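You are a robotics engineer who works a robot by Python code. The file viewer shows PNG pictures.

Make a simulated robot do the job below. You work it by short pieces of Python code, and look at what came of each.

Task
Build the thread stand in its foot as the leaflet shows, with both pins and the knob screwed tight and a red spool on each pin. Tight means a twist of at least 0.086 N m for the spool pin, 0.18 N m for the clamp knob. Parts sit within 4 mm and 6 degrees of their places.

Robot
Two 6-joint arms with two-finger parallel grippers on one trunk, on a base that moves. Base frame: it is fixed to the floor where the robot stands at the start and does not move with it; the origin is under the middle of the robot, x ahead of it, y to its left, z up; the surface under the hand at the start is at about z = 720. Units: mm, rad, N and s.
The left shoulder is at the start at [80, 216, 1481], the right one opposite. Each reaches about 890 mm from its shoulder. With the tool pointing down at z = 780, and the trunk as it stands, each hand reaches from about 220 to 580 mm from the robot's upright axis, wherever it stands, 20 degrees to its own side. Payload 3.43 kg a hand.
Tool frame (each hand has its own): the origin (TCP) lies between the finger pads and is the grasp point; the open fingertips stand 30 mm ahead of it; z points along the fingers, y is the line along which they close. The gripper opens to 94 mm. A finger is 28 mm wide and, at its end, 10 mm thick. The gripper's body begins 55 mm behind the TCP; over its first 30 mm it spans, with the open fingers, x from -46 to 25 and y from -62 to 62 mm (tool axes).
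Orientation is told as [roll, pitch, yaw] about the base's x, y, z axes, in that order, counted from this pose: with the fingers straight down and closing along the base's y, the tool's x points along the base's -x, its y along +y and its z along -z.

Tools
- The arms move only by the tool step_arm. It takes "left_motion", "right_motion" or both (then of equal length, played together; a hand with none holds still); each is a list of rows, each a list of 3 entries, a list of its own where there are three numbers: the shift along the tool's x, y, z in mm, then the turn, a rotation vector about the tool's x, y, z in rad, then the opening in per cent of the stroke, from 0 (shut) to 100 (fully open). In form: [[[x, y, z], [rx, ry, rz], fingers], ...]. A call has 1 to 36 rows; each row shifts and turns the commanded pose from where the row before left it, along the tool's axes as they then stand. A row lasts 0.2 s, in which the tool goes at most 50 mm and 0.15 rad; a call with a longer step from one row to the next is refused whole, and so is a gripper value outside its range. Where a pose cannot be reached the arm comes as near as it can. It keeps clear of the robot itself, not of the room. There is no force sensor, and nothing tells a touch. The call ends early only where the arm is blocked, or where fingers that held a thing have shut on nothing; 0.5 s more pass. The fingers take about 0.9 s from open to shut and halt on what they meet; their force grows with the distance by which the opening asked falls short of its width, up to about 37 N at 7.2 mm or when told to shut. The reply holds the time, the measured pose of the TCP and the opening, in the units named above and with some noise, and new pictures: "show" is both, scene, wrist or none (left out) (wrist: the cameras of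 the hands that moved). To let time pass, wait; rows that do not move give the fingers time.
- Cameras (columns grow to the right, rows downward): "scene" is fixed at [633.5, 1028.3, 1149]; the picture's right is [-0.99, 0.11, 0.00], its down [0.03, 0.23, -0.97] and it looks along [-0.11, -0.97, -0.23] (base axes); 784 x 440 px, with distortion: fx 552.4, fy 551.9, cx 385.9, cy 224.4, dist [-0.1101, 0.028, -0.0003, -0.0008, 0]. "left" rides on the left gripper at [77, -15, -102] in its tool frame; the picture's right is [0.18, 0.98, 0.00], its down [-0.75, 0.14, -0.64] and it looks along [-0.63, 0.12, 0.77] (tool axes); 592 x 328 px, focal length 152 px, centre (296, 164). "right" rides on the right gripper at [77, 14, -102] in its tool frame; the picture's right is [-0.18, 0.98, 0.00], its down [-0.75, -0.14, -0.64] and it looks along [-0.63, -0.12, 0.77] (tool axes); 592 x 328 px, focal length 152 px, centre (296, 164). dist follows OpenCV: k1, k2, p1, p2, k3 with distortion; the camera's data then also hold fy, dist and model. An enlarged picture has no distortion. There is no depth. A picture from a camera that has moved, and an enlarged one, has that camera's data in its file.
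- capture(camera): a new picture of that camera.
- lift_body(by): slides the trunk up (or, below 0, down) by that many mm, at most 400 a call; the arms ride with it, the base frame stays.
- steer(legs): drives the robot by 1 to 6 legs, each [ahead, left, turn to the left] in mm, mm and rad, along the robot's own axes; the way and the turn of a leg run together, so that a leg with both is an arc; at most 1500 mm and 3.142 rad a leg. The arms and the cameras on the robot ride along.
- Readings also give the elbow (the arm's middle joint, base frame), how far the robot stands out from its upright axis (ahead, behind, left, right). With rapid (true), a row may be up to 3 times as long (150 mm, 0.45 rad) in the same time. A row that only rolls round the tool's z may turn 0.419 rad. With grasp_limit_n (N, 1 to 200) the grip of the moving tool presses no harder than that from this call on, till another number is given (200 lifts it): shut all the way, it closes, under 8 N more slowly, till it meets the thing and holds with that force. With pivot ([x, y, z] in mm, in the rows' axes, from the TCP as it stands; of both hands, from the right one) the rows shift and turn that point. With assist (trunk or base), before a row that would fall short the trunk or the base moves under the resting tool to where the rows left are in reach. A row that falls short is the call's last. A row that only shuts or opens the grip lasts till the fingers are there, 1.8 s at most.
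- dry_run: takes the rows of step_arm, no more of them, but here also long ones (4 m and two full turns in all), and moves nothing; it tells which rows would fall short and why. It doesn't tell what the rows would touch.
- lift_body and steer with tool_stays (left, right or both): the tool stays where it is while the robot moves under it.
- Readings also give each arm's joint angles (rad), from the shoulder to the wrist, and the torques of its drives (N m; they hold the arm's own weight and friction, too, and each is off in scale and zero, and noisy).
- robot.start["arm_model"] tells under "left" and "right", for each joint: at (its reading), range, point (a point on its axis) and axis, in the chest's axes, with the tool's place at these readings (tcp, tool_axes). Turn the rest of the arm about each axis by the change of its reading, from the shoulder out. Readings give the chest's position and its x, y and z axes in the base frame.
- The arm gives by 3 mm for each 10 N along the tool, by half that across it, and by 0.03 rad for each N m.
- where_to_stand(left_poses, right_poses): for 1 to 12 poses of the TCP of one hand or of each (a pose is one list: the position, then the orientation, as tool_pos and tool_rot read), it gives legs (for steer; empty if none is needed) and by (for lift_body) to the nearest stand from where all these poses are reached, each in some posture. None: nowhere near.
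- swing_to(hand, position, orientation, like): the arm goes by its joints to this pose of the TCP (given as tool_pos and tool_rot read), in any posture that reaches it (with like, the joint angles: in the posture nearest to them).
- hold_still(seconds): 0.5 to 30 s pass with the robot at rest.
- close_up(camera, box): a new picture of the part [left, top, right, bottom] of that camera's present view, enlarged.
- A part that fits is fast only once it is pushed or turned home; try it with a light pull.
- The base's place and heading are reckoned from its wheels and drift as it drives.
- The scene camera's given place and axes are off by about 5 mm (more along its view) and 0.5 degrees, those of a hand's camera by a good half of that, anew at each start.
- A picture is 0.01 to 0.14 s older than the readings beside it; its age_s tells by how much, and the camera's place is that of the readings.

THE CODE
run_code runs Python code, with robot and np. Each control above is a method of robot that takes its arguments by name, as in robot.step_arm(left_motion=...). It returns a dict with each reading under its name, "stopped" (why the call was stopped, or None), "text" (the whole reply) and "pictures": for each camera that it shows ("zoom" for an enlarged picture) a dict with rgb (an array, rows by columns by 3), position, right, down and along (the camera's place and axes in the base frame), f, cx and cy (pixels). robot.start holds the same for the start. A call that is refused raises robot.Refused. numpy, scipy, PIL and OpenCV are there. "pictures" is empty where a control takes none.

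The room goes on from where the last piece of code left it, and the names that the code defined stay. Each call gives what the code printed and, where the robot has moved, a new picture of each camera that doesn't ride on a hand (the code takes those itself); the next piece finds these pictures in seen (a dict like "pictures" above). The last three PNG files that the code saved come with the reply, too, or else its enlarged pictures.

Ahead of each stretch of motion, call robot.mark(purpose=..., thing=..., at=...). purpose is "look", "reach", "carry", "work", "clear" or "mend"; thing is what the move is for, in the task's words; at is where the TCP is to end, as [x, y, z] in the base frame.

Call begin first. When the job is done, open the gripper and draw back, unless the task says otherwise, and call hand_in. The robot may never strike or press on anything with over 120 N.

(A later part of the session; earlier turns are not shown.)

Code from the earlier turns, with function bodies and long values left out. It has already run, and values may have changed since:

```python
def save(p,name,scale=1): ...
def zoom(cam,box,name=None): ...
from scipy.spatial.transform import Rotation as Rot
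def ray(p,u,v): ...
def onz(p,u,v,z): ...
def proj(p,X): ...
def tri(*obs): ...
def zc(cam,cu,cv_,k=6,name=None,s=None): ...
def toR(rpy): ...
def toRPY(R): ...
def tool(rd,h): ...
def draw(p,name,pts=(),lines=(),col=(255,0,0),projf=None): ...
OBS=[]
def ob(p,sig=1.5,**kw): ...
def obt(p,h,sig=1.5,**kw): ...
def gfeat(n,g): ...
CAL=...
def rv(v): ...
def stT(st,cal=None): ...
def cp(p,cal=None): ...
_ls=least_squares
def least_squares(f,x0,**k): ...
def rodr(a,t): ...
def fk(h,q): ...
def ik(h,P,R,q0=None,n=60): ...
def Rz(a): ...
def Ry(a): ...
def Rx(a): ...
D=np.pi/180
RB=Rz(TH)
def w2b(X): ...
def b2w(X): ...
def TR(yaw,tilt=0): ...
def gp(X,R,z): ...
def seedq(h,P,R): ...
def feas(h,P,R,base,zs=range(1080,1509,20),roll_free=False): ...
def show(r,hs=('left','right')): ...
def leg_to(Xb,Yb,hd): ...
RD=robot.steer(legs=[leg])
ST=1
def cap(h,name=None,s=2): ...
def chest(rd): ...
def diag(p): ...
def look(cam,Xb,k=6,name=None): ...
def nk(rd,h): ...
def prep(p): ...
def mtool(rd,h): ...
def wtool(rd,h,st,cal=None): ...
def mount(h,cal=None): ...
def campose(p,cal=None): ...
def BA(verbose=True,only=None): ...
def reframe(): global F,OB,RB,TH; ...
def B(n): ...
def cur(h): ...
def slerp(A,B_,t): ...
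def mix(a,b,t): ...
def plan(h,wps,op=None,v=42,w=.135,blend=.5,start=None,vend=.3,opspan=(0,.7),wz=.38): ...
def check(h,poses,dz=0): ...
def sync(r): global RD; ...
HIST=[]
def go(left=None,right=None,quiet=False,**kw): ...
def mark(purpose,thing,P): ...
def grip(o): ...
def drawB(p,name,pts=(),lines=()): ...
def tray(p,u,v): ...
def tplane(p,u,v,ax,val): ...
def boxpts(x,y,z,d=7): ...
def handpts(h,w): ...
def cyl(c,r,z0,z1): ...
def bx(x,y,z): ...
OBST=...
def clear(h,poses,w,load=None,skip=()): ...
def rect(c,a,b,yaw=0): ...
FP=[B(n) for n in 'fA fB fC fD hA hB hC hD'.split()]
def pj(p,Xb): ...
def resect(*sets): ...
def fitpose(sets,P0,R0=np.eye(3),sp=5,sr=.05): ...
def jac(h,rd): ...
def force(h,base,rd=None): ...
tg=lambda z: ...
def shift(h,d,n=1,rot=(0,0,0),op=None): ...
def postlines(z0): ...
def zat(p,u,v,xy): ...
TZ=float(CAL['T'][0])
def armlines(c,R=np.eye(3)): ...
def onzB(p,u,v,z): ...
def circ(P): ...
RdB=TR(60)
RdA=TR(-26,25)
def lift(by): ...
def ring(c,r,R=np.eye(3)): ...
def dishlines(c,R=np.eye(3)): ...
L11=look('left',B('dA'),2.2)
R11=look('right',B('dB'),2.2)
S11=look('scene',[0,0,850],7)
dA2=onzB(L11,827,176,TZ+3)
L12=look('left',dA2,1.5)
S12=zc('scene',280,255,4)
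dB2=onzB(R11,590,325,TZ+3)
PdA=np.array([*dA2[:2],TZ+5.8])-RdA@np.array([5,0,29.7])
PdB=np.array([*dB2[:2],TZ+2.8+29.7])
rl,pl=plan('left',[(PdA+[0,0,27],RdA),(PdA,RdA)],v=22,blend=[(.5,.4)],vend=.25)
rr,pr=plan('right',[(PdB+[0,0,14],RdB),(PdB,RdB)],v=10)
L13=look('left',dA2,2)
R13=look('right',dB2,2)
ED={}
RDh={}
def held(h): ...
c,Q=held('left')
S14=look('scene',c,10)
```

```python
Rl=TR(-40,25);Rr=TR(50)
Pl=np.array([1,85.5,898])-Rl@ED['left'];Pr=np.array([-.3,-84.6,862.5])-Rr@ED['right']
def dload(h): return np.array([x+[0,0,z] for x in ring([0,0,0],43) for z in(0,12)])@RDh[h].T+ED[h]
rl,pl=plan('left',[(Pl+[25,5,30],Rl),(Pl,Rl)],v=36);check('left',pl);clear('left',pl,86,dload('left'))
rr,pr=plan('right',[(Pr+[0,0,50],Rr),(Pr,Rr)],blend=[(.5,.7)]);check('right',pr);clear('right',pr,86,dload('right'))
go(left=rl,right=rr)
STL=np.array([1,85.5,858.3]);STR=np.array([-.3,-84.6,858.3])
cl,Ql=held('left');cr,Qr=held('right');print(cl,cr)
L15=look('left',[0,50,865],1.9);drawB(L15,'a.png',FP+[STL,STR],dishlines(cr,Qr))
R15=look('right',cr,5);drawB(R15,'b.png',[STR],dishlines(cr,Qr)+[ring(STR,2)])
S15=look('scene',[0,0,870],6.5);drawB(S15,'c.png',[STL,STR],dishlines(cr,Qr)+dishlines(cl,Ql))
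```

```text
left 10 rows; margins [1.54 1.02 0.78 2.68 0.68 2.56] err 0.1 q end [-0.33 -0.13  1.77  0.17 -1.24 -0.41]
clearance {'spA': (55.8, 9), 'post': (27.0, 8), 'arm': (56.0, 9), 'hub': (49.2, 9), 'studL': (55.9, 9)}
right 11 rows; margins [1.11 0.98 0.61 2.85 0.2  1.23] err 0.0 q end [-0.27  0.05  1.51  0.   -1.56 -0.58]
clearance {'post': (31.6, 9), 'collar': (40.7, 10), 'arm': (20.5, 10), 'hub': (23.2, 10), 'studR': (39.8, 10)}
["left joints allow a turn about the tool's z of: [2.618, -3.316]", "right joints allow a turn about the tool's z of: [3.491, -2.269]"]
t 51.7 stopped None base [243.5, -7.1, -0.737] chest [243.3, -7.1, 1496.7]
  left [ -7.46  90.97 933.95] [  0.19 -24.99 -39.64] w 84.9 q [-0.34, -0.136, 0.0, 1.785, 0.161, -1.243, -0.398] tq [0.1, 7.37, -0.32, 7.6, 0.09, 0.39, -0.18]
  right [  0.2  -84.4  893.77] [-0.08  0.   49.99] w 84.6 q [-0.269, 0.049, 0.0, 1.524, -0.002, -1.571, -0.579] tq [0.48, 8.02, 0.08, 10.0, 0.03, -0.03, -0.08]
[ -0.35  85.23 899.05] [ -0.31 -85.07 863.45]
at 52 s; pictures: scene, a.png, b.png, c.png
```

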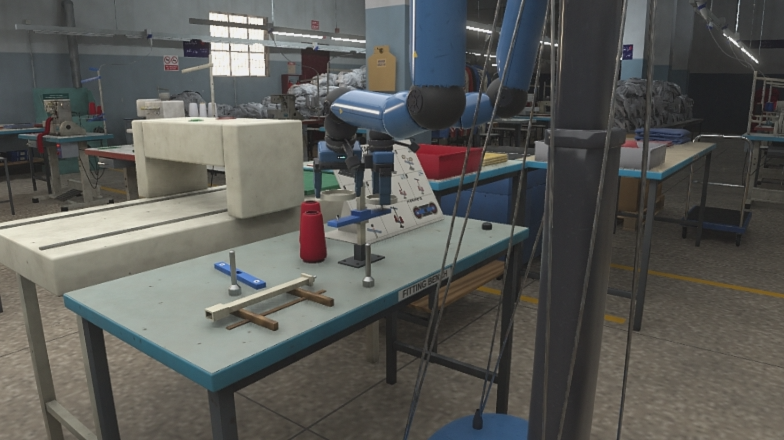

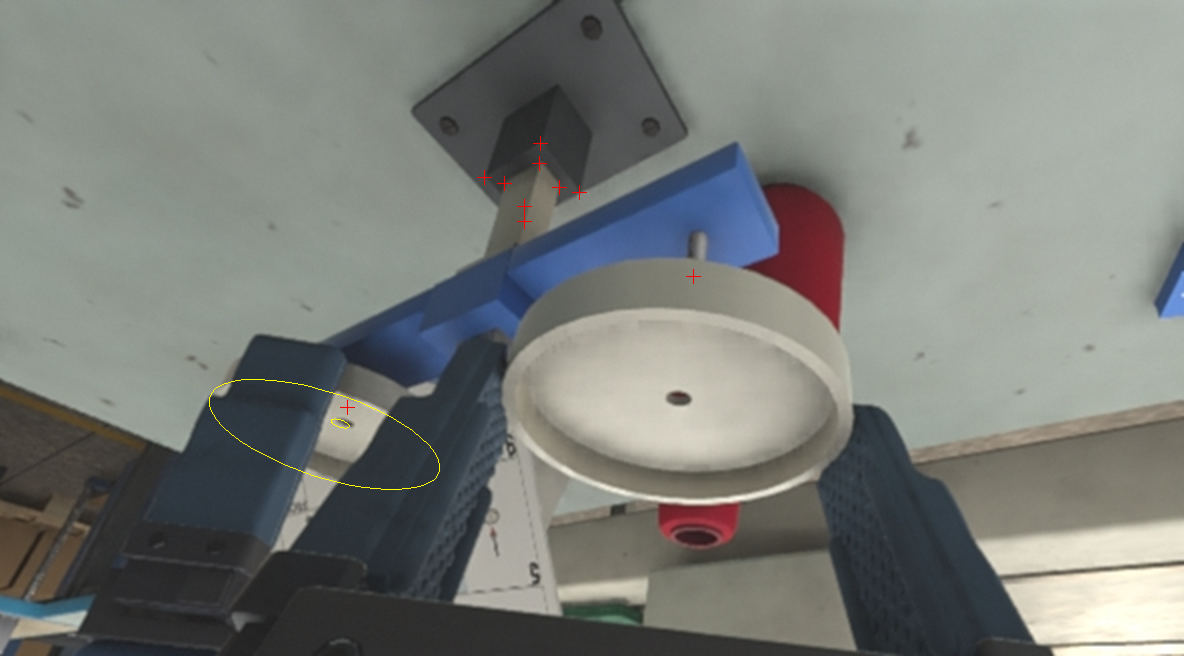

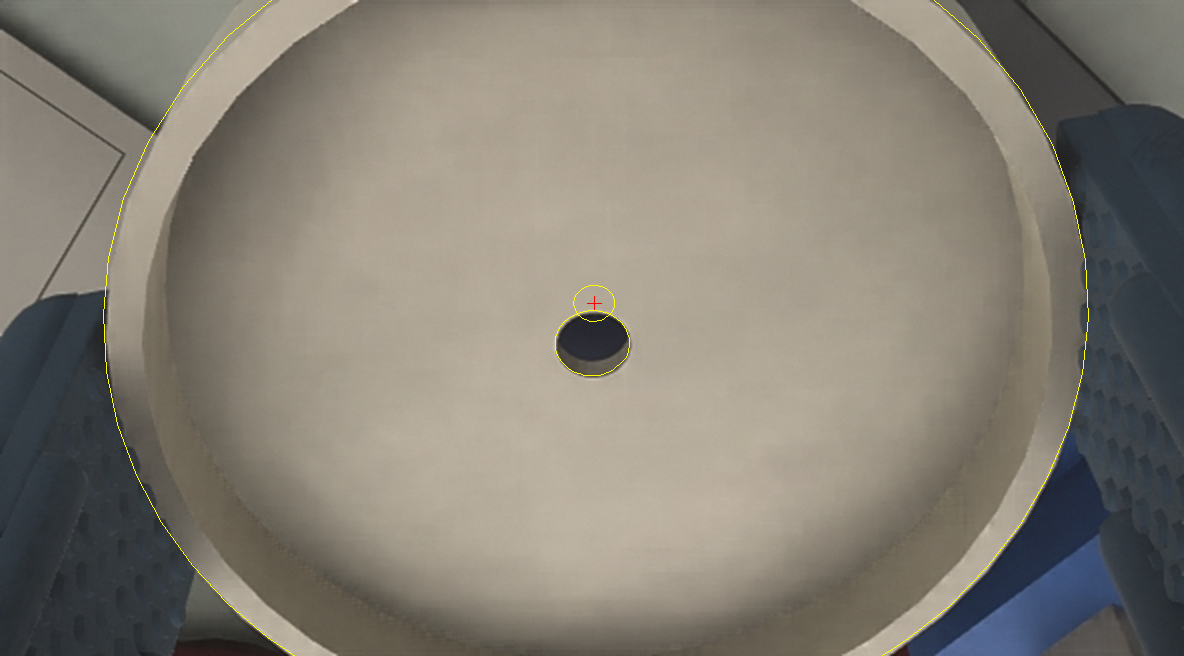

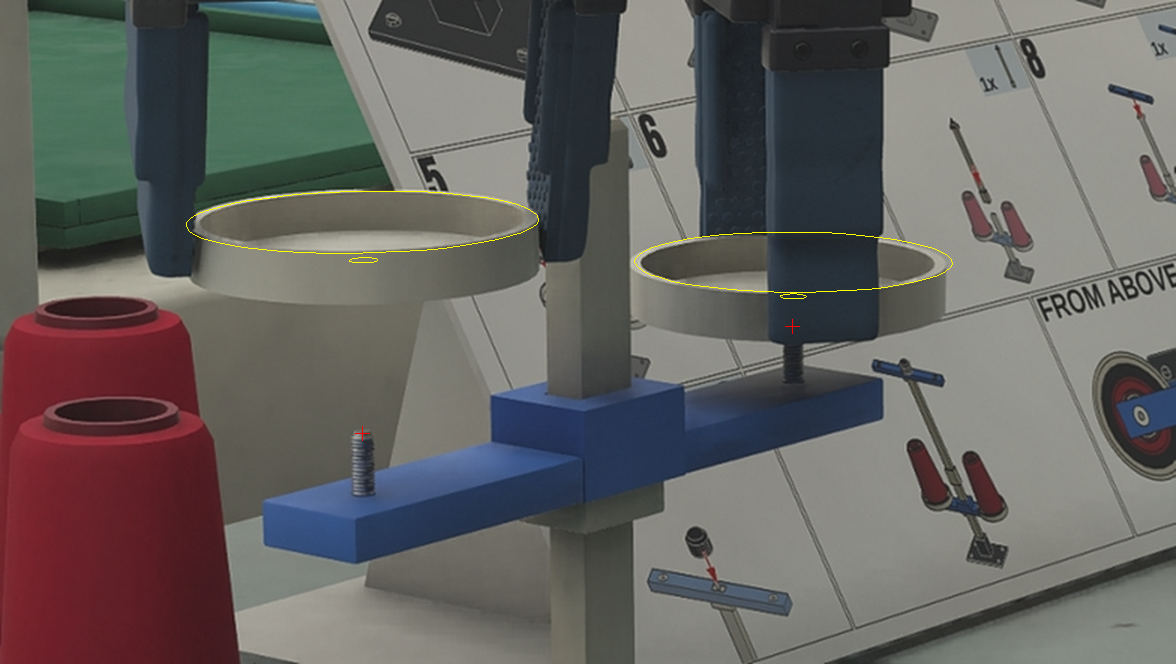

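```python
L16=look('left',[0,45,815],3.6);drawB(L16,'a.png',[],[])
L17=look('left',[0,-60,860],6);drawB(L17,'b.png',[STR],dishlines(cr,Qr))
R16=look('right',[-20,0,830],2.2);drawB(R16,'c.png',FP+[B('pinB'),B('sB'),B('sA')],[])
```

```text
at 52 s; pictures: a.png, b.png, c.png
```

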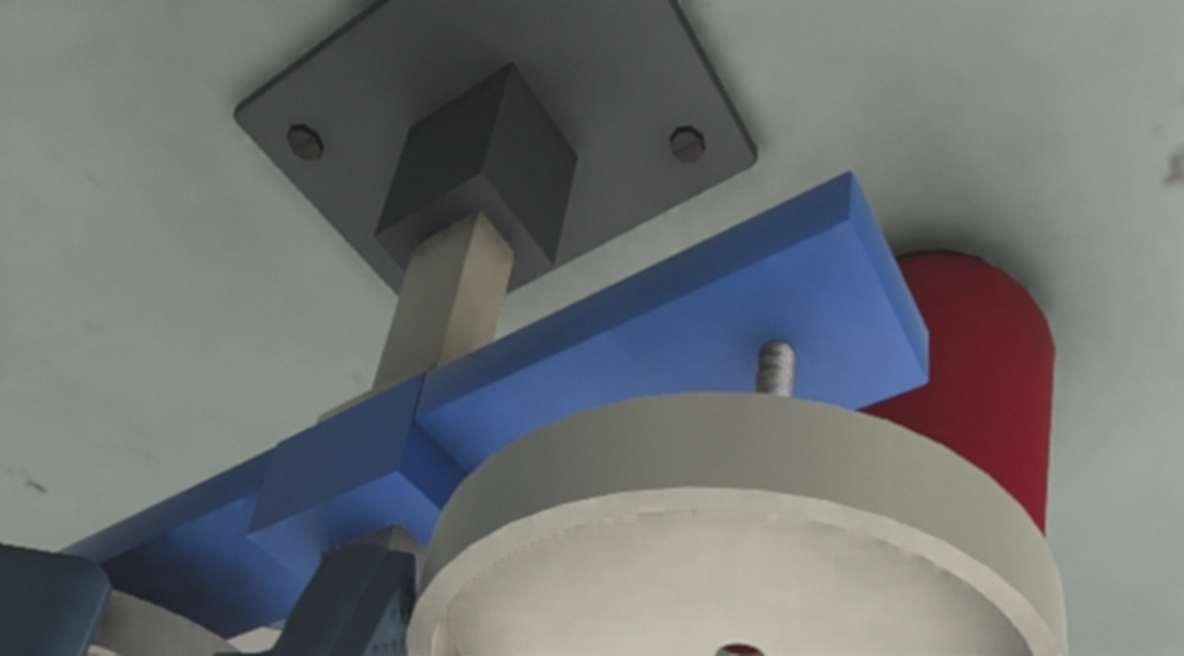

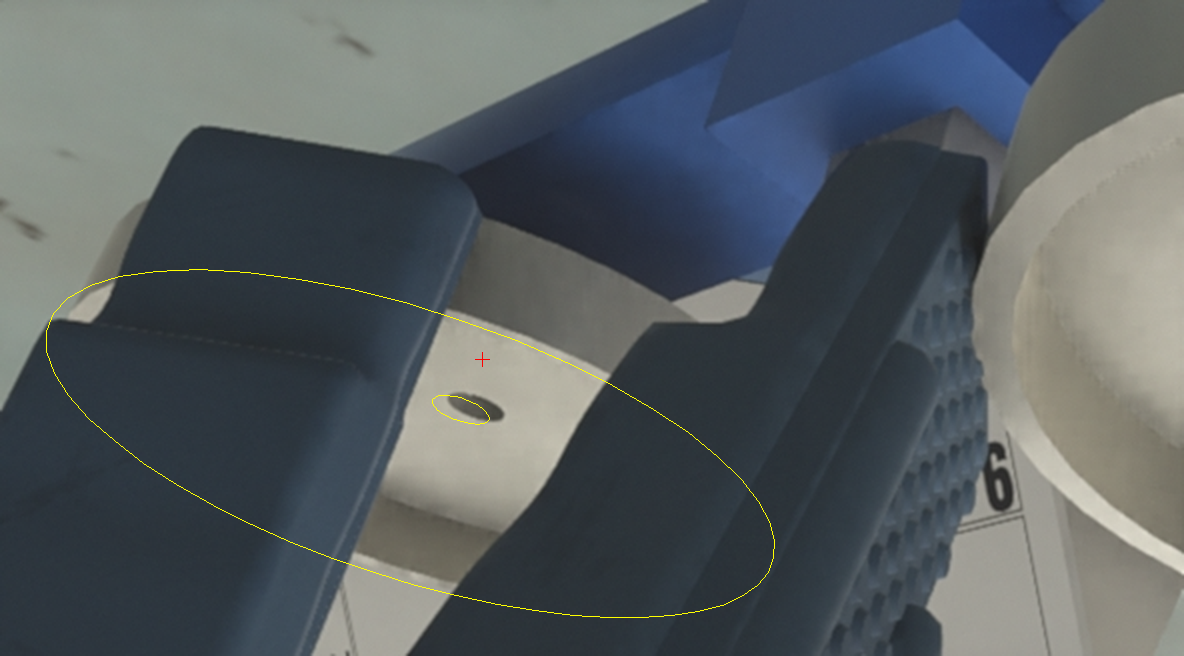

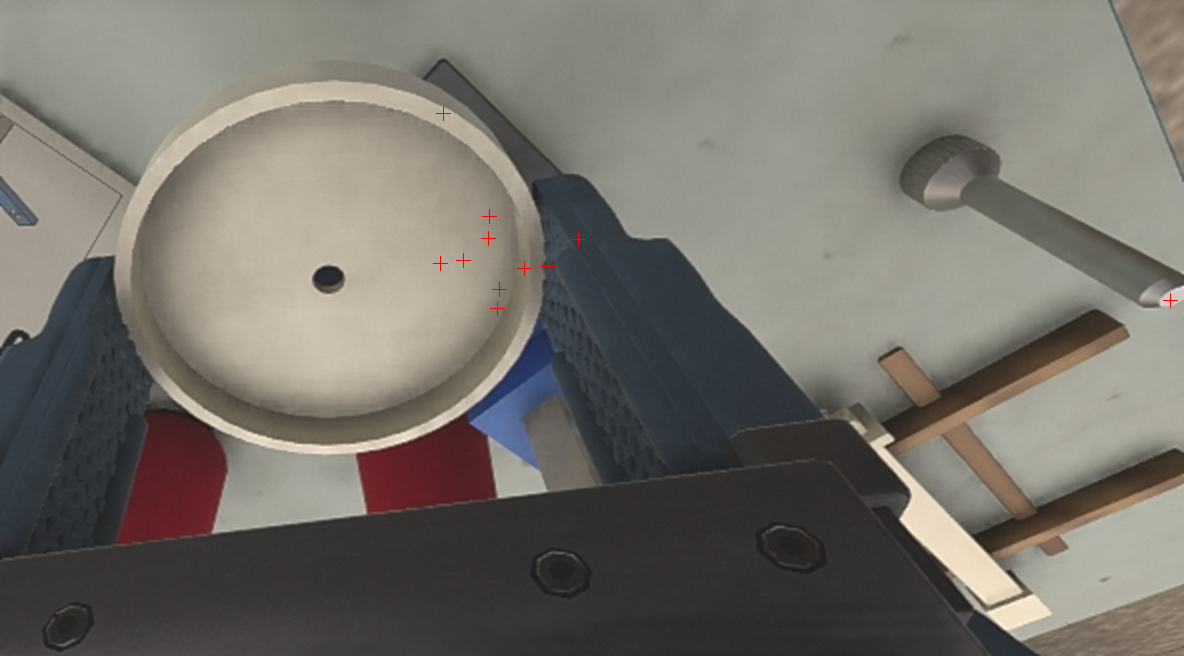

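```python
BODY={}
def joint(items,bodies={},hands=('left','right'),rd=None):
    "items: (pic,frame,X,u,v[,sig]); X a point or a pair (line). bodies: name->(P0,R0,sp,sr)"
    rd=rd or RD;bn=list(bodies)
    def setx(x):
        for i,h in enumerate(hands): CAL[nk(rd,h)]=x[6*i:6*i+6].copy()
        for j,b in enumerate(bn):
            y=x[6*(len(hands)+j):][:6];BODY[b]=(np.array(bodies[b][0])+y[:3],rv(y[3:]*1e-3)@bodies[b][1])
    def res(x):
        setx(x);fr={None:(np.zeros(3),np.eye(3)),**BODY};out=[];cc={}
        for h in('left','right'):
            P,R=wtool(rd,h,ST);fr[h]=(w2b(P),RB.T@R)
        for p,f,X,u,v,*sg in items:
            if id(p) not in cc: cc[id(p)]=cp(p)
            sg=sg[0] if sg else 1.5;X=B(X) if isinstance(X,str) else np.array(X,float);q=proj(cc[id(p)],b2w(X@fr[f][1].T+fr[f][0]))
            if X.ndim==2:
                d=(q[1]-q[0])/np.linalg.norm(q[1]-q[0]);e=np.array([u,v])-q[0];out.append((d[0]*e[1]-d[1]*e[0])/sg)
            else: out+=list((q-[u,v])/sg)
        for i,h in enumerate(hands): out+=list(x[6*i:6*i+6]/[1,1,1,2.5,2.5,2.5])
        for j,b in enumerate(bn): out+=list(x[6*(len(hands)+j):][:6]/np.r_[np.ones(3)*bodies[b][2],np.ones(3)*bodies[b][3]])
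        return np.array(out)
    n=6*(len(hands)+len(bn));s=_ls(res,np.zeros(n));r=res(s.x)
    print('res',r[:-n].round(1))
    for i,h in enumerate(hands): print(h,s.x[6*i:6*i+6])
    for b in bn: print(b,BODY[b][0],Rot.from_matrix(BODY[b][1]).as_rotvec()/D)
def bp(b,X): return BODY[b][0]+BODY[b][1]@np.array(X,float)
aw,al,at,hw,hl,ht,sy_,sz_=15.6,104.3,11.45,15.9,20,23.75,85,27.5
def dpt(h,z): return ED[h]+RDh[h]@np.array([0,0,z])
items=[(L16,None,'fA',376,237),(L16,None,'fB',482,175),(L16,None,'fC',555,265),(L16,None,'sA',304,146,2.5),(L16,None,'sC',687,148,2.5),(L16,None,(-12.3,16.2,726.2),511,62),(L16,None,(12.3,16.3,726.2),577,158),(L15,None,'spA',697,537),
(L16,'arm',(-aw,al,0),851,171),(L16,'arm',(-aw,al,at),850,217),(L16,'arm',(aw,al,at),929,382),(L16,'arm',(aw,al,0),929,335),(L16,'arm',(-hw,hl,ht),398,471),(L16,'arm',(-hw,-hl,ht),247,535),(L16,'arm',((0,sy_,0),(0,sy_,20)),775,385),
(L17,'arm',((-aw,0,0),(-aw,-90,0)),397,152),(L17,'right',dpt('right',3),476,407),
(S15,'arm',(0,sy_,sz_),362,432),(S15,'arm',((0,-sy_,0),(0,-sy_,20)),793,365),(S15,'arm',(aw,al,at),263,500),(S15,'arm',(-aw,al,at),356,518),(S15,'arm',(-aw,-al,at),883,379),(S15,'arm',(hw,hl,ht),491,394),(S15,'arm',(-hw,-hl,ht),685,385),(S11,'arm',(0,-sy_,sz_),808,243),
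(S15,'right',dpt('right',12.7),788,262),(S15,'left',dpt('left',12.7),363,221),
(R16,None,'pinB',1176,296,3),(R16,'arm',(hw,-hl,ht),470,421),(R16,None,'us1',1052,614,2.5)]
joint(items,dict(arm=([0,0,830.5],np.eye(3),1.5,15)))
STL=bp('arm',(0,sy_,sz_));STR=bp('arm',(0,-sy_,sz_));print(STL,held('left')[0],STR,held('right')[0])
```

```text
res [ -2.3   2.4  -0.6   3.5  -1.5   6.3  -0.    0.2   0.1   5.3   2.5   5.1   1.1   5.2  46.9 -65.3   1.   -0.6  -0.7   2.9  -0.7   3.2  -0.1   1.8  -3.   -0.4
  -4.1   0.3  -0.2  -4.6  -3.5  -1.6   1.3   2.3   4.8   1.7   3.    2.5   3.2  -5.8  -2.1  -2.1   1.3  -2.5   0.2  -5.3  -1.7  -6.    0.2  -2.    6.8  -0.5
  -1.4   3.7  -0.5  -0.8  -0. ]
left [ 0.9   2.26 -2.08 -4.15 14.97 19.7 ]
right [ 4.1   1.76  0.12 -2.98 -0.21  2.67]
arm [ -1.09   3.3  831.78] [-0.32 -0.35  0.55]
[ -2.07  88.44 858.81] [ -1.45  87.15 896.99] [ -0.44 -81.55 859.75] [  1.46 -81.01 863.57]
at 52 s; pictures: none, as the robot has not moved
```

```python
items=[(i[0],i[1],'spB',*i[3:]) if isinstance(i[2],str) and i[2]=='spA' else i for i in items]
joint(items,dict(arm=([0,0,830.5],np.eye(3),1.5,15)))
STL=bp('arm',(0,sy_,sz_));STR=bp('arm',(0,-sy_,sz_));print(STL,held('left')[0],STR,held('right')[0])
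```

```text
res [-1.   0.3 -0.4 -1.6  0.1  0.6  0.1  0.4  0.   0.5  0.9  0.1  1.  -0.3 -0.9  0.6  0.6 -1.4 -0.6  1.8 -0.9  0.4 -0.7 -0.6  0.4 -0.9 -0.2  0.4  0.7 -0.2  0.1
  0.5  0.3 -0.1 -0.1  0.4 -0.3 -0.1  0.4 -0.8 -0.1 -0.2  0.2 -0.4  0.5  0.2 -0.2  0.2  0.3  0.7 -0.2 -0.7 -0.1  0.3  1.  -0.1 -0.2]
left [-0.34 -0.56  0.04 -0.19 -0.2  -1.99]
right [ 1.51  0.82 -0.15 -1.33 -0.55 -1.27]
arm [ -0.     1.05 831.4 ] [ 0.03 -0.51 -0.61]
[  0.66  86.03 858.95] [ -0.21  84.58 899.09] [ -1.15 -83.96 858.85] [  0.23 -83.45 863.3 ]
at 52 s; pictures: none, as the robot has not moved
```

```python
RD0=RD
dl=STL-held('left')[0];dr=STR-held('right')[0]
rr=shift('right',[dr[0],dr[1],-1.5])+shift('right',[0,0,-2])+shift('right',[0,0,-16.5],4)
rl=shift('left',[dl[0],dl[1],-30],4)+shift('left',[0,0,-7],2)
go(left=rl,right=rr);print(force('right',RD0),held('right')[0],held('left')[0])
cl,Ql=held('left');cr,Qr=held('right')
L15=look('left',[0,45,815],2.6);drawB(L15,'a.png',FP,[])
R15=look('right',cr,2.5);drawB(R15,'b.png',[STR],dishlines(cr,Qr))
S15=look('scene',[0,0,870],6.5);drawB(S15,'c.png',[STL,STR],dishlines(cr,Qr)+dishlines(cl,Ql))
```

```text
["left joints allow a turn about the tool's z of: [2.443, -3.316]", "right joints allow a turn about the tool's z of: [3.491, -2.269]"]
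t 53.3 stopped None base [243.5, -7.1, -0.737] chest [243.5, -7.2, 1496.7]
  left [ -5.51  92.7  895.9 ] [  0.15 -25.04 -39.63] w 84.9 q [-0.333, -0.124, 0.0, 1.656, 0.173, -1.129, -0.426] tq [-0.33, 7.5, -0.34, 7.81, -0.05, 0.52, -0.08]
  right [ -1.99 -84.02 874.86] [-0.1   0.02 50.01] w 84.6 q [-0.267, 0.052, 0.0, 1.461, -0.002, -1.511, -0.579] tq [-0.07, 7.82, -0.07, 10.17, 0.01, 0.0, -0.04]
[-0.91  1.01  0.28 -0.19 -0.2  -0.04] [ -2.5  -84.71 844.54] [  1.6   86.94 861.01]
at 53 s; pictures: scene, a.png, b.png, c.png
```

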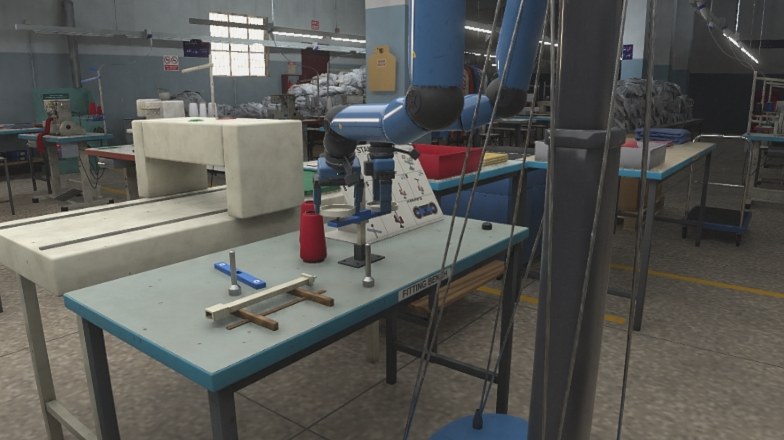

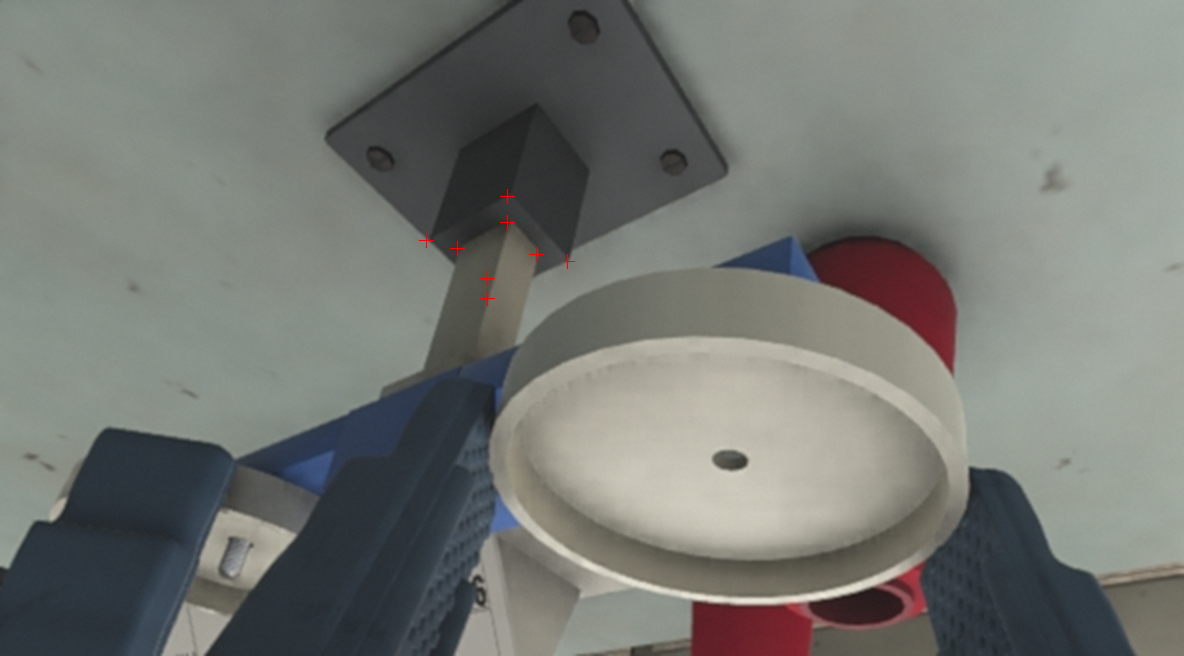

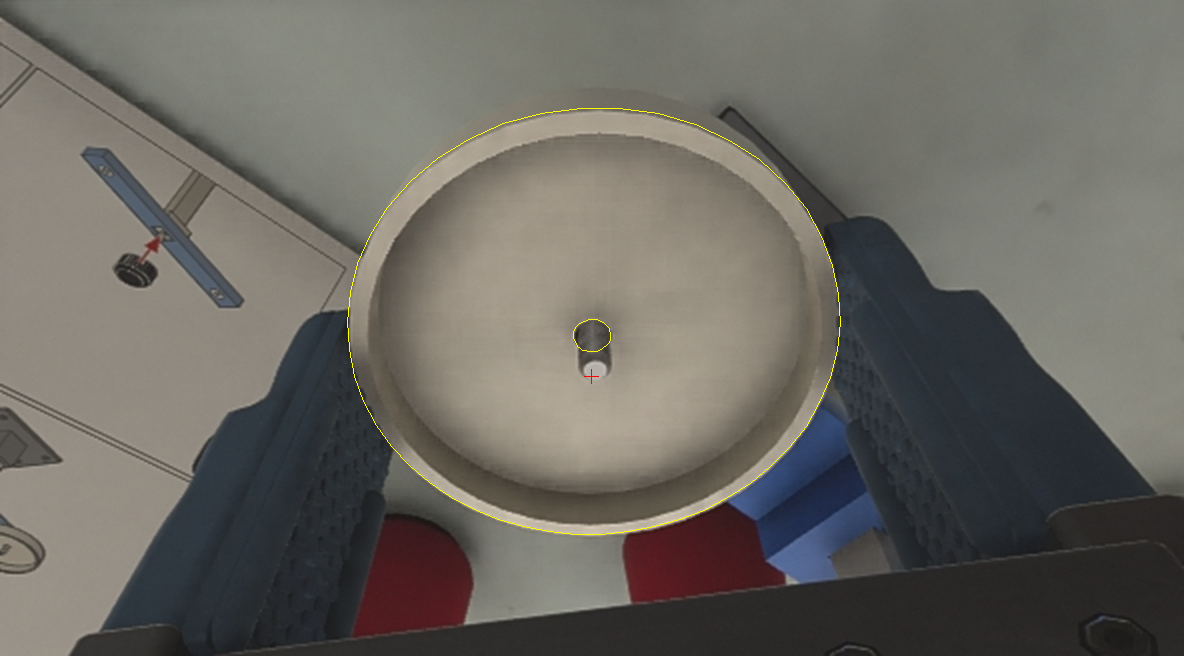

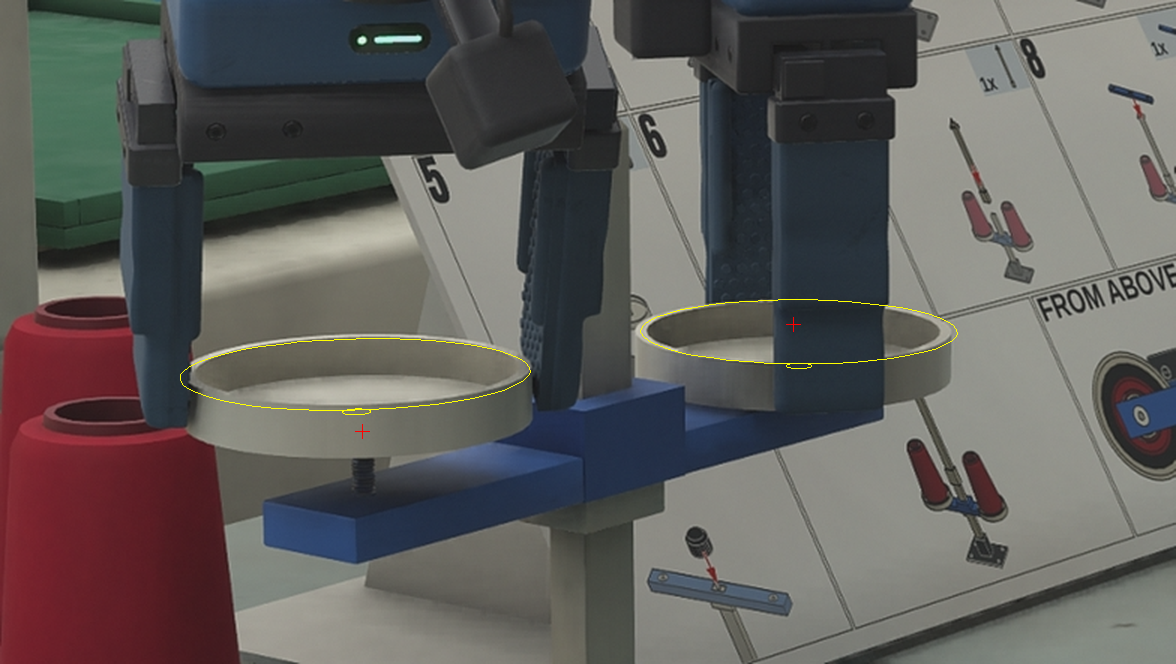

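```python
joint([(L15,None,'fB',507,196),(L15,None,'fC',567,261),(L15,None,'fA',427,241),(L15,None,'sA',379,162,2.5),(L15,None,'sC',674,165,2.5),(L15,None,'sB',583,31,2.5),(L15,'arm',(-aw,al,0),793,236),(L15,None,'spA',855,605,2.5),(S15,'left',dpt('left',12.7),358,371)],hands=('left',))
dl=STL-held('left')[0];print(dl)
RD0=RD
go(left=shift('left',[dl[0],dl[1],-1.2])+shift('left',[0,0,-2])+shift('left',[0,0,dl[2]+3.2-15.8],4),right=shift('right',[0,0,-1.2]));print(force('left',RD0),force('right',RD0),held('left')[0])
L15=look('left',[0,45,815],2.6,'a.png')
S15=look('scene',[0,0,870],6.5,'c.png')
```

```text
res [ 1.3 -0.6  1.1 -0.3  0.8 -1.  -0.9  0.2 -0.9  0.6 -0.8  0.6 -0.9 -0.  -0.6  0.8 -0.1  0.8]
left [-0.6  -0.24  0.26  0.97 -2.19 -0.11]
[-0.71 -0.39 -2.32]
["left joints allow a turn about the tool's z of: [2.443, -3.316]", "right joints allow a turn about the tool's z of: [3.491, -2.269]"]
t 54.8 stopped None base [243.5, -7.1, -0.737] chest [243.4, -7.2, 1496.7]
  left [ -6.04  91.22 877.96] [  0.18 -24.98 -39.66] w 84.9 q [-0.335, -0.115, 0.0, 1.59, 0.176, -1.073, -0.435] tq [-0.35, 7.3, -0.42, 7.51, 0.06, 0.5, -0.1]
  right [ -0.93 -84.2  874.73] [-0.06  0.04 49.98] w 84.6 q [-0.267, 0.051, 0.0, 1.456, -0.002, -1.506, -0.581] tq [0.11, 7.76, 0.1, 9.64, 0.02, 0.05, -0.08]
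[ 0.19 -0.18 -0.94 -0.1   0.01 -0.06] [ 1.13 -0.14 -1.74  0.04  0.17  0.04] [  1.05  85.48 843.06]
at 55 s; pictures: scene, a.png, c.png
```

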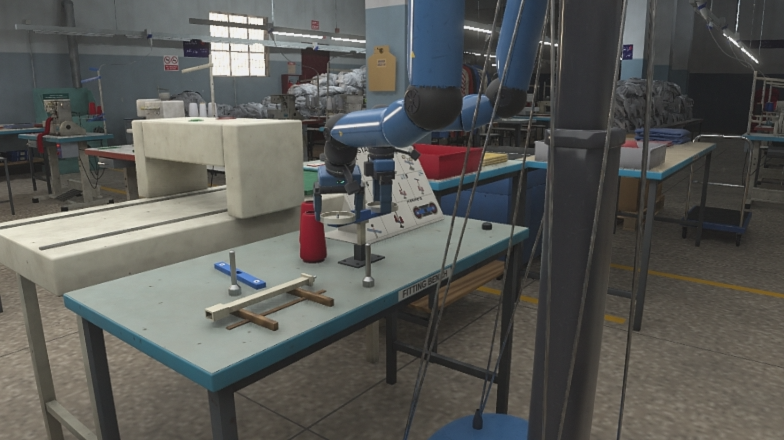

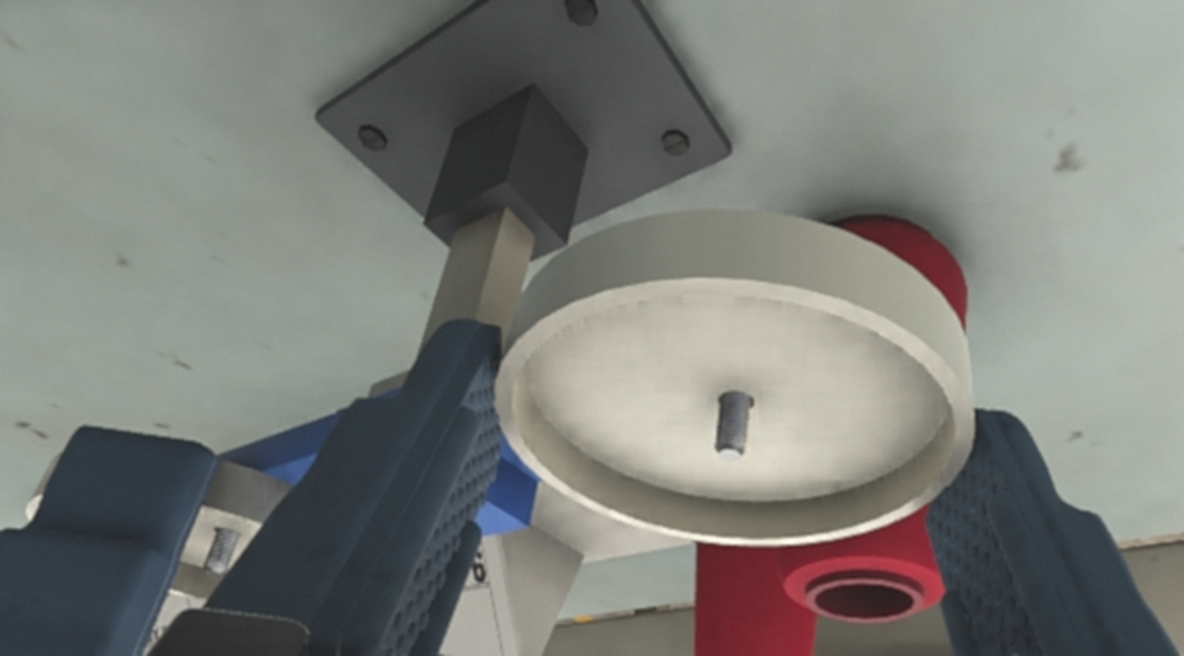

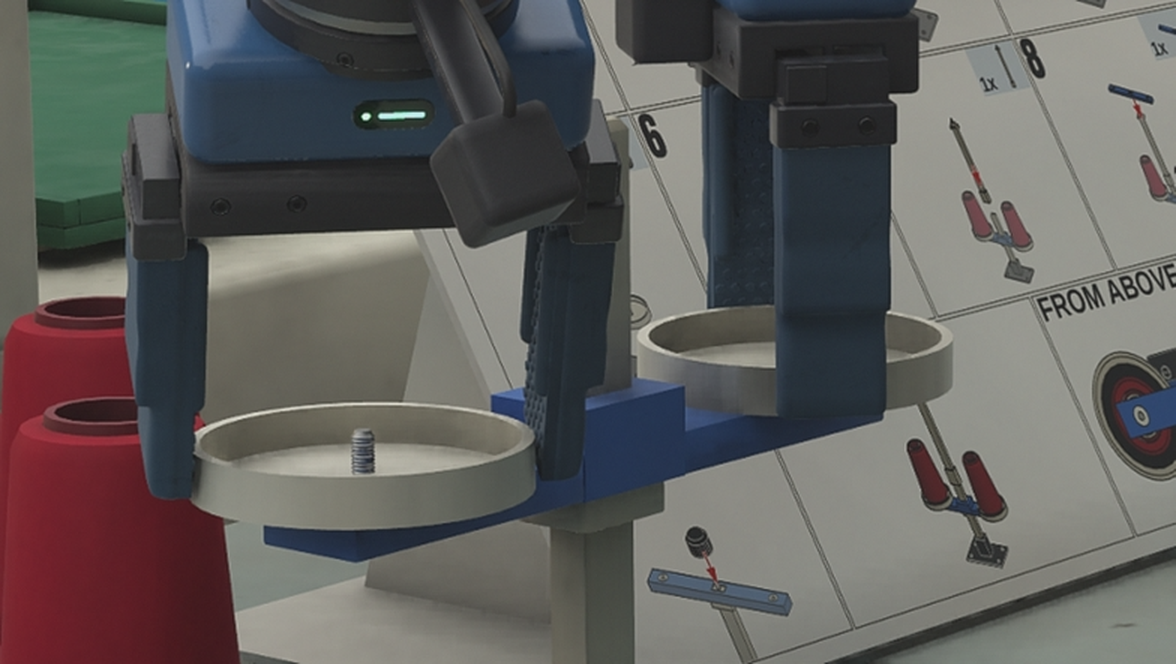

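```python
mark('clear','the two dishes',cur('left')[0]+[0,0,40])
go(left=grip(100),right=grip(100),quiet=True)
OBST['dishL']=cyl(STL,43,843,855.7);OBST['dishR']=cyl(STR,43,843,855.7)
RpA=TR(50);PpA=np.array([*B('pinA')[:2],805.]);RpB=TR(130);PpB=np.array([*B('pinB')[:2],805.])
P,R=cur('left');rl,pl=plan('left',[(P+[0,0,55],R),(PpA+[0,0,100],TR(42)),(PpA+[0,0,52],RpA)],op=42,opspan=(.25,.8),blend=[(.6,.5),(.5,.5)]);check('left',pl);clear('left',pl,94)
P,R=cur('right');rr,pr=plan('right',[(P+[0,0,50],R),([-135,-70,925],TR(75)),(PpB+[0,0,100],TR(124)),(PpB+[0,0,52],RpB)],op=42,opspan=(.25,.8),v=38,blend=[(.5,.5),(.5,.5),(.5,.5)]);check('right',pr);clear('right',pr,94)
def apart(pl,pr,wl=94,wr=94):
    from scipy.spatial import cKDTree
    A=handpts('left',wl);Bp=handpts('right',wr);n=max(len(pl),len(pr))
    print('apart',[int(cKDTree(A@pl[min(i,len(pl)-1)][1].T+pl[min(i,len(pl)-1)][0]).query(Bp@pr[min(i,len(pr)-1)][1].T+pr[min(i,len(pr)-1)][0])[0].min()) for i in range(n)])
apart(pl,pr);print(robot.dry_run(left_motion=rl+[rl[-1][:0]+[[0,0,0],[0,0,0],42]]*max(0,len(rr)-len(rl)),right_motion=rr+[[[0,0,0],[0,0,0],42]]*max(0,len(rl)-len(rr)))['text'])
```

```text
["left joints allow a turn about the tool's z of: [2.443, -3.316]", "right joints allow a turn about the tool's z of: [3.491, -2.269]"]
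left 15 rows; margins [1.54 1.03 0.83 2.68 0.5  2.39] err 0.0 q end [ 0.23  0.29  1.08 -0.   -1.37  0.61]
clearance {'pinA': (33.6, 14), 'spA': (42.6, 0), 'post': (28.9, 0), 'collar': (37.3, 0), 'arm': (17.8, 0), 'hub': (16.9, 0), 'studL': (37.3, 3), 'dishL': (3.2, 0)}
right 14 rows; margins [0.92 0.94 0.69 2.86 0.33 1.7 ] err 0.0 q end [-0.95  0.13  1.3   0.   -1.43 -1.3 ]
clearance {'pinB': (33.7, 13), 'leaf': (66.3, 0), 'post': (23.9, 0), 'collar': (36.0, 0), 'arm': (13.8, 0), 'hub': (25.4, 0), 'studR': (35.5, 2), 'dishL': (40.5, 10), 'dishR': (3.5, 0)}
apart [67, 67, 80, 102, 135, 153, 157, 158, 140, 126, 118, 110, 120, 141, 142, 139]
every row is in reach
at 56 s; pictures: scene
```

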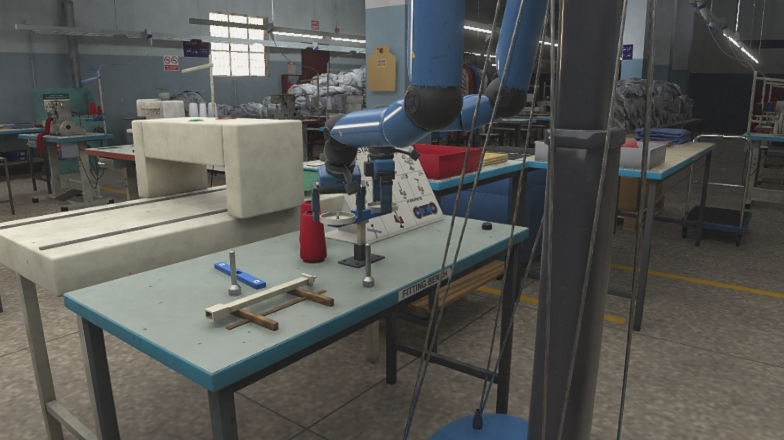

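```python
mark('reach','the two spool pins',PpB)
go(left=rl,right=rr)
def pinlines(c,R=np.eye(3)): return [ring(np.array(c)+R@np.array([0,0,z]),r,R) for z,r in((0,14),(14,14),(22,6),(96.5,6),(99.5,3.3))]
L18=look('left',B('pinA')-[0,0,30],2.4);drawB(L18,'a.png',[],pinlines([*B('pinA')[:2],TZ]))
R18=look('right',B('pinB')-[0,0,30],2.4);drawB(R18,'b.png',[],pinlines([*B('pinB')[:2],TZ]))
S18=look('scene',[-60,200,810],3);drawB(S18,'c.png',[],pinlines([*B('pinA')[:2],TZ])+pinlines([*B('pinB')[:2],TZ]))
```

```text
["left joints allow a turn about the tool's z of: [3.491, -2.269]", "right joints allow a turn about the tool's z of: [4.189, -1.571]"]
t 59.3 stopped None base [243.5, -7.1, -0.737] chest [243.6, -7.2, 1496.7]
  left [ 63.79 353.33 856.47] [ 0.07  0.4  49.45] w 38.9 q [0.234, 0.297, 0.0, 1.077, 0.002, -1.381, 0.606] tq [-0.85, 12.69, -0.79, 7.19, -0.05, -0.08, -0.13]
  right [-133.35  136.02  859.54] [ -0.34  -0.23 130.07] w 39.9 q [-0.949, 0.129, 0.0, 1.312, 0.002, -1.436, -1.299] tq [0.12, 8.48, 0.06, 9.67, 0.02, 0.01, -0.03]
at 59 s; pictures: scene, a.png, b.png, c.png
```

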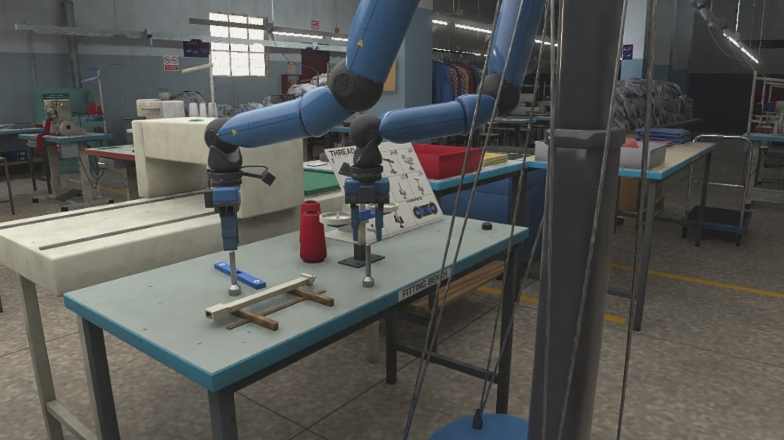

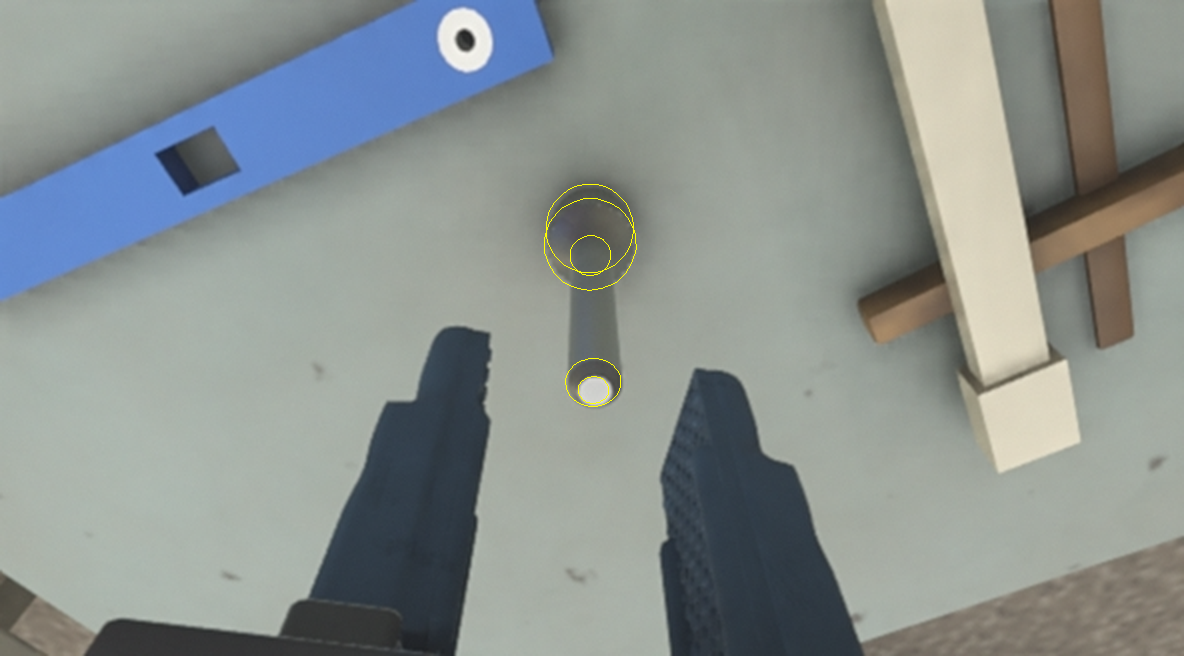

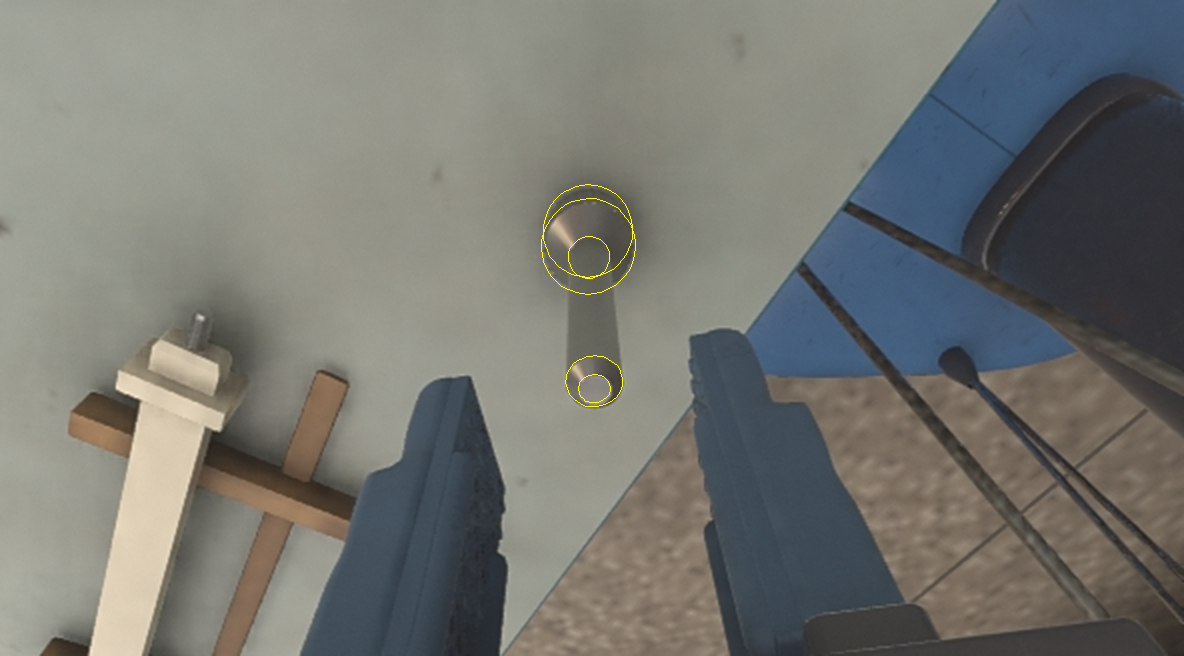

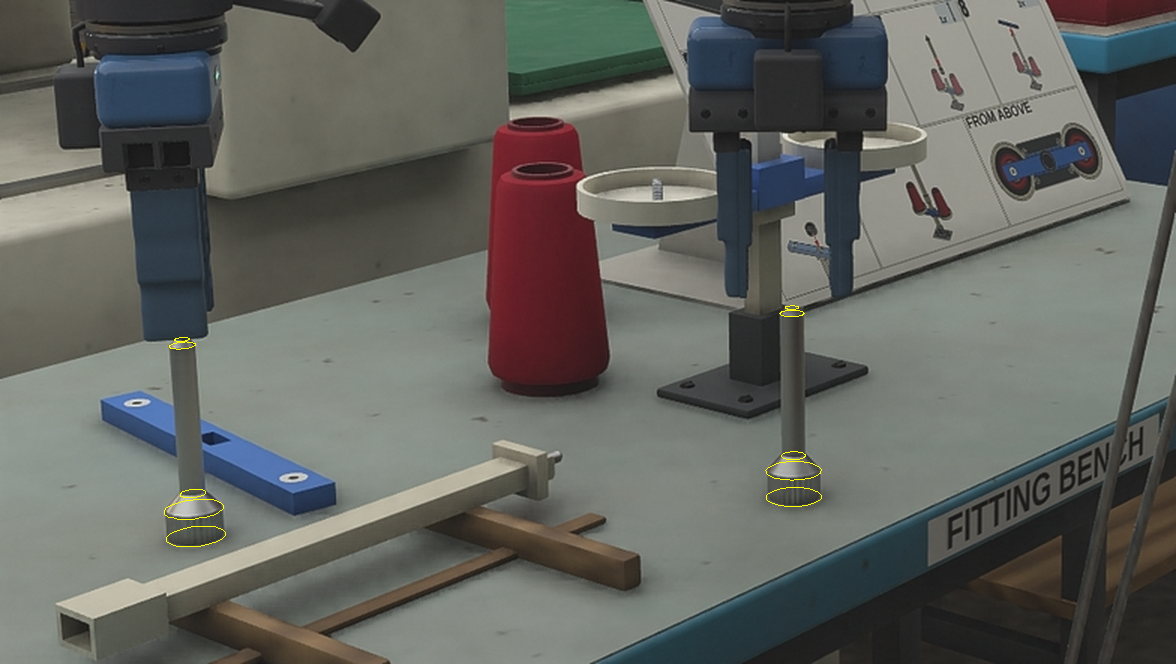

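```python
for k in [k for k in CAL if k[:2]=='n_' and not any(k==nk(o[0]['rd'],h) for o in OBS for h in('left','right'))]: del CAL[k]
ob(L18,pinA=(595,390),gE1=(465,40),g1=(553,62),gh1=(214,126),gh2=(242,170),gh3=(185,196),gh4=(154,154),us1=(1081,441),us2=(999,473),us3=(1068,360),us4=(977,394))
ob(R18,pinB=(594,389),uc3=(225,412),uc4=(118,371),uc1=(220,432),uc2=(116,391))
obt(S18,'right',1.5,to_m=(738,297),to_p=(840,297)) if False else None
BA(False);print(CAL['left'],CAL['right'],CAL['st1'],CAL['T']);reframe();show(RD);TZ=float(CAL['T'][0])
PpA=np.array([*B('pinA')[:2],TZ+85.]);PpB=np.array([*B('pinB')[:2],TZ+85.])
rl,pl=plan('left',[(PpA+[0,0,30],RpA),(PpA,RpA)],v=22);rr,pr=plan('right',[(PpB+[0,0,30],RpB),(PpB,RpB)],v=22)
go(left=rl,right=rr);print(PpA,PpB)
L19=look('left',B('pinA')-[0,0,50],3);drawB(L19,'a.png',[],pinlines([*B('pinA')[:2],TZ]))
R19=look('right',B('pinB')-[0,0,50],3);drawB(R19,'b.png',[],pinlines([*B('pinB')[:2],TZ]))
S19=look('scene',[-60,200,810],3);drawB(S19,'c.png',[],[])
```

```text
rms 0.6756566217159118 [('left', 'us3', 2.2), ('right', 'st1', 2.1), ('scene', 'lb1', 1.9), ('scene', 'gh2', 1.8), ('scene', 'T2', 1.7), ('left', 'us4', 1.7)]
[ 0.91 -3.96 -0.28  2.43 -1.61 -2.23] [-3.49 -0.83  6.22  3.92 -1.49  4.71] [-4.7  -2.88  0.02 -0.01  0.01 -7.59] [720.27]
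foot [ 540.66 -333.53  765.93] -44.40313259599482
t 59.3 stopped None base [243.5, -7.1, -0.737] chest [243.6, -7.2, 1496.7]
  left [ 64.05 353.09 856.51] [ 0.04  0.41 49.44] w 38.9 q [0.234, 0.297, 0.0, 1.077, 0.002, -1.381, 0.606] tq [-0.85, 12.69, -0.79, 7.19, -0.05, -0.08, -0.13]
  right [-133.51  135.96  859.35] [ -0.29  -0.23 130.03] w 39.9 q [-0.949, 0.129, 0.0, 1.312, 0.002, -1.436, -1.299] tq [0.12, 8.48, 0.06, 9.67, 0.02, 0.01, -0.03]
["left joints allow a turn about the tool's z of: [3.491, -2.269]", "right joints allow a turn about the tool's z of: [4.189, -1.571]"]
t 60.8 stopped None base [243.5, -7.1, -0.737] chest [243.4, -7.1, 1496.7]
  left [ 60.65 355.02 804.83] [-0.02 -0.15 49.99] w 38.9 q [0.237, 0.365, 0.0, 0.798, -0.002, -1.161, 0.613] tq [-0.31, 13.15, -0.47, 6.75, -0.14, -0.16, -0.15]
  right [-133.94  133.88  804.43] [  0.2   -0.14 130.09] w 39.9 q [-0.944, 0.19, 0.0, 1.052, 0.003, -1.246, -1.304] tq [0.17, 9.93, 0.06, 8.37, 0.03, 0.11, -0.08]
[ 61.24 354.18 805.27] [-133.74  134.72  805.27]
at 61 s; pictures: scene, a.png, b.png, c.png
```

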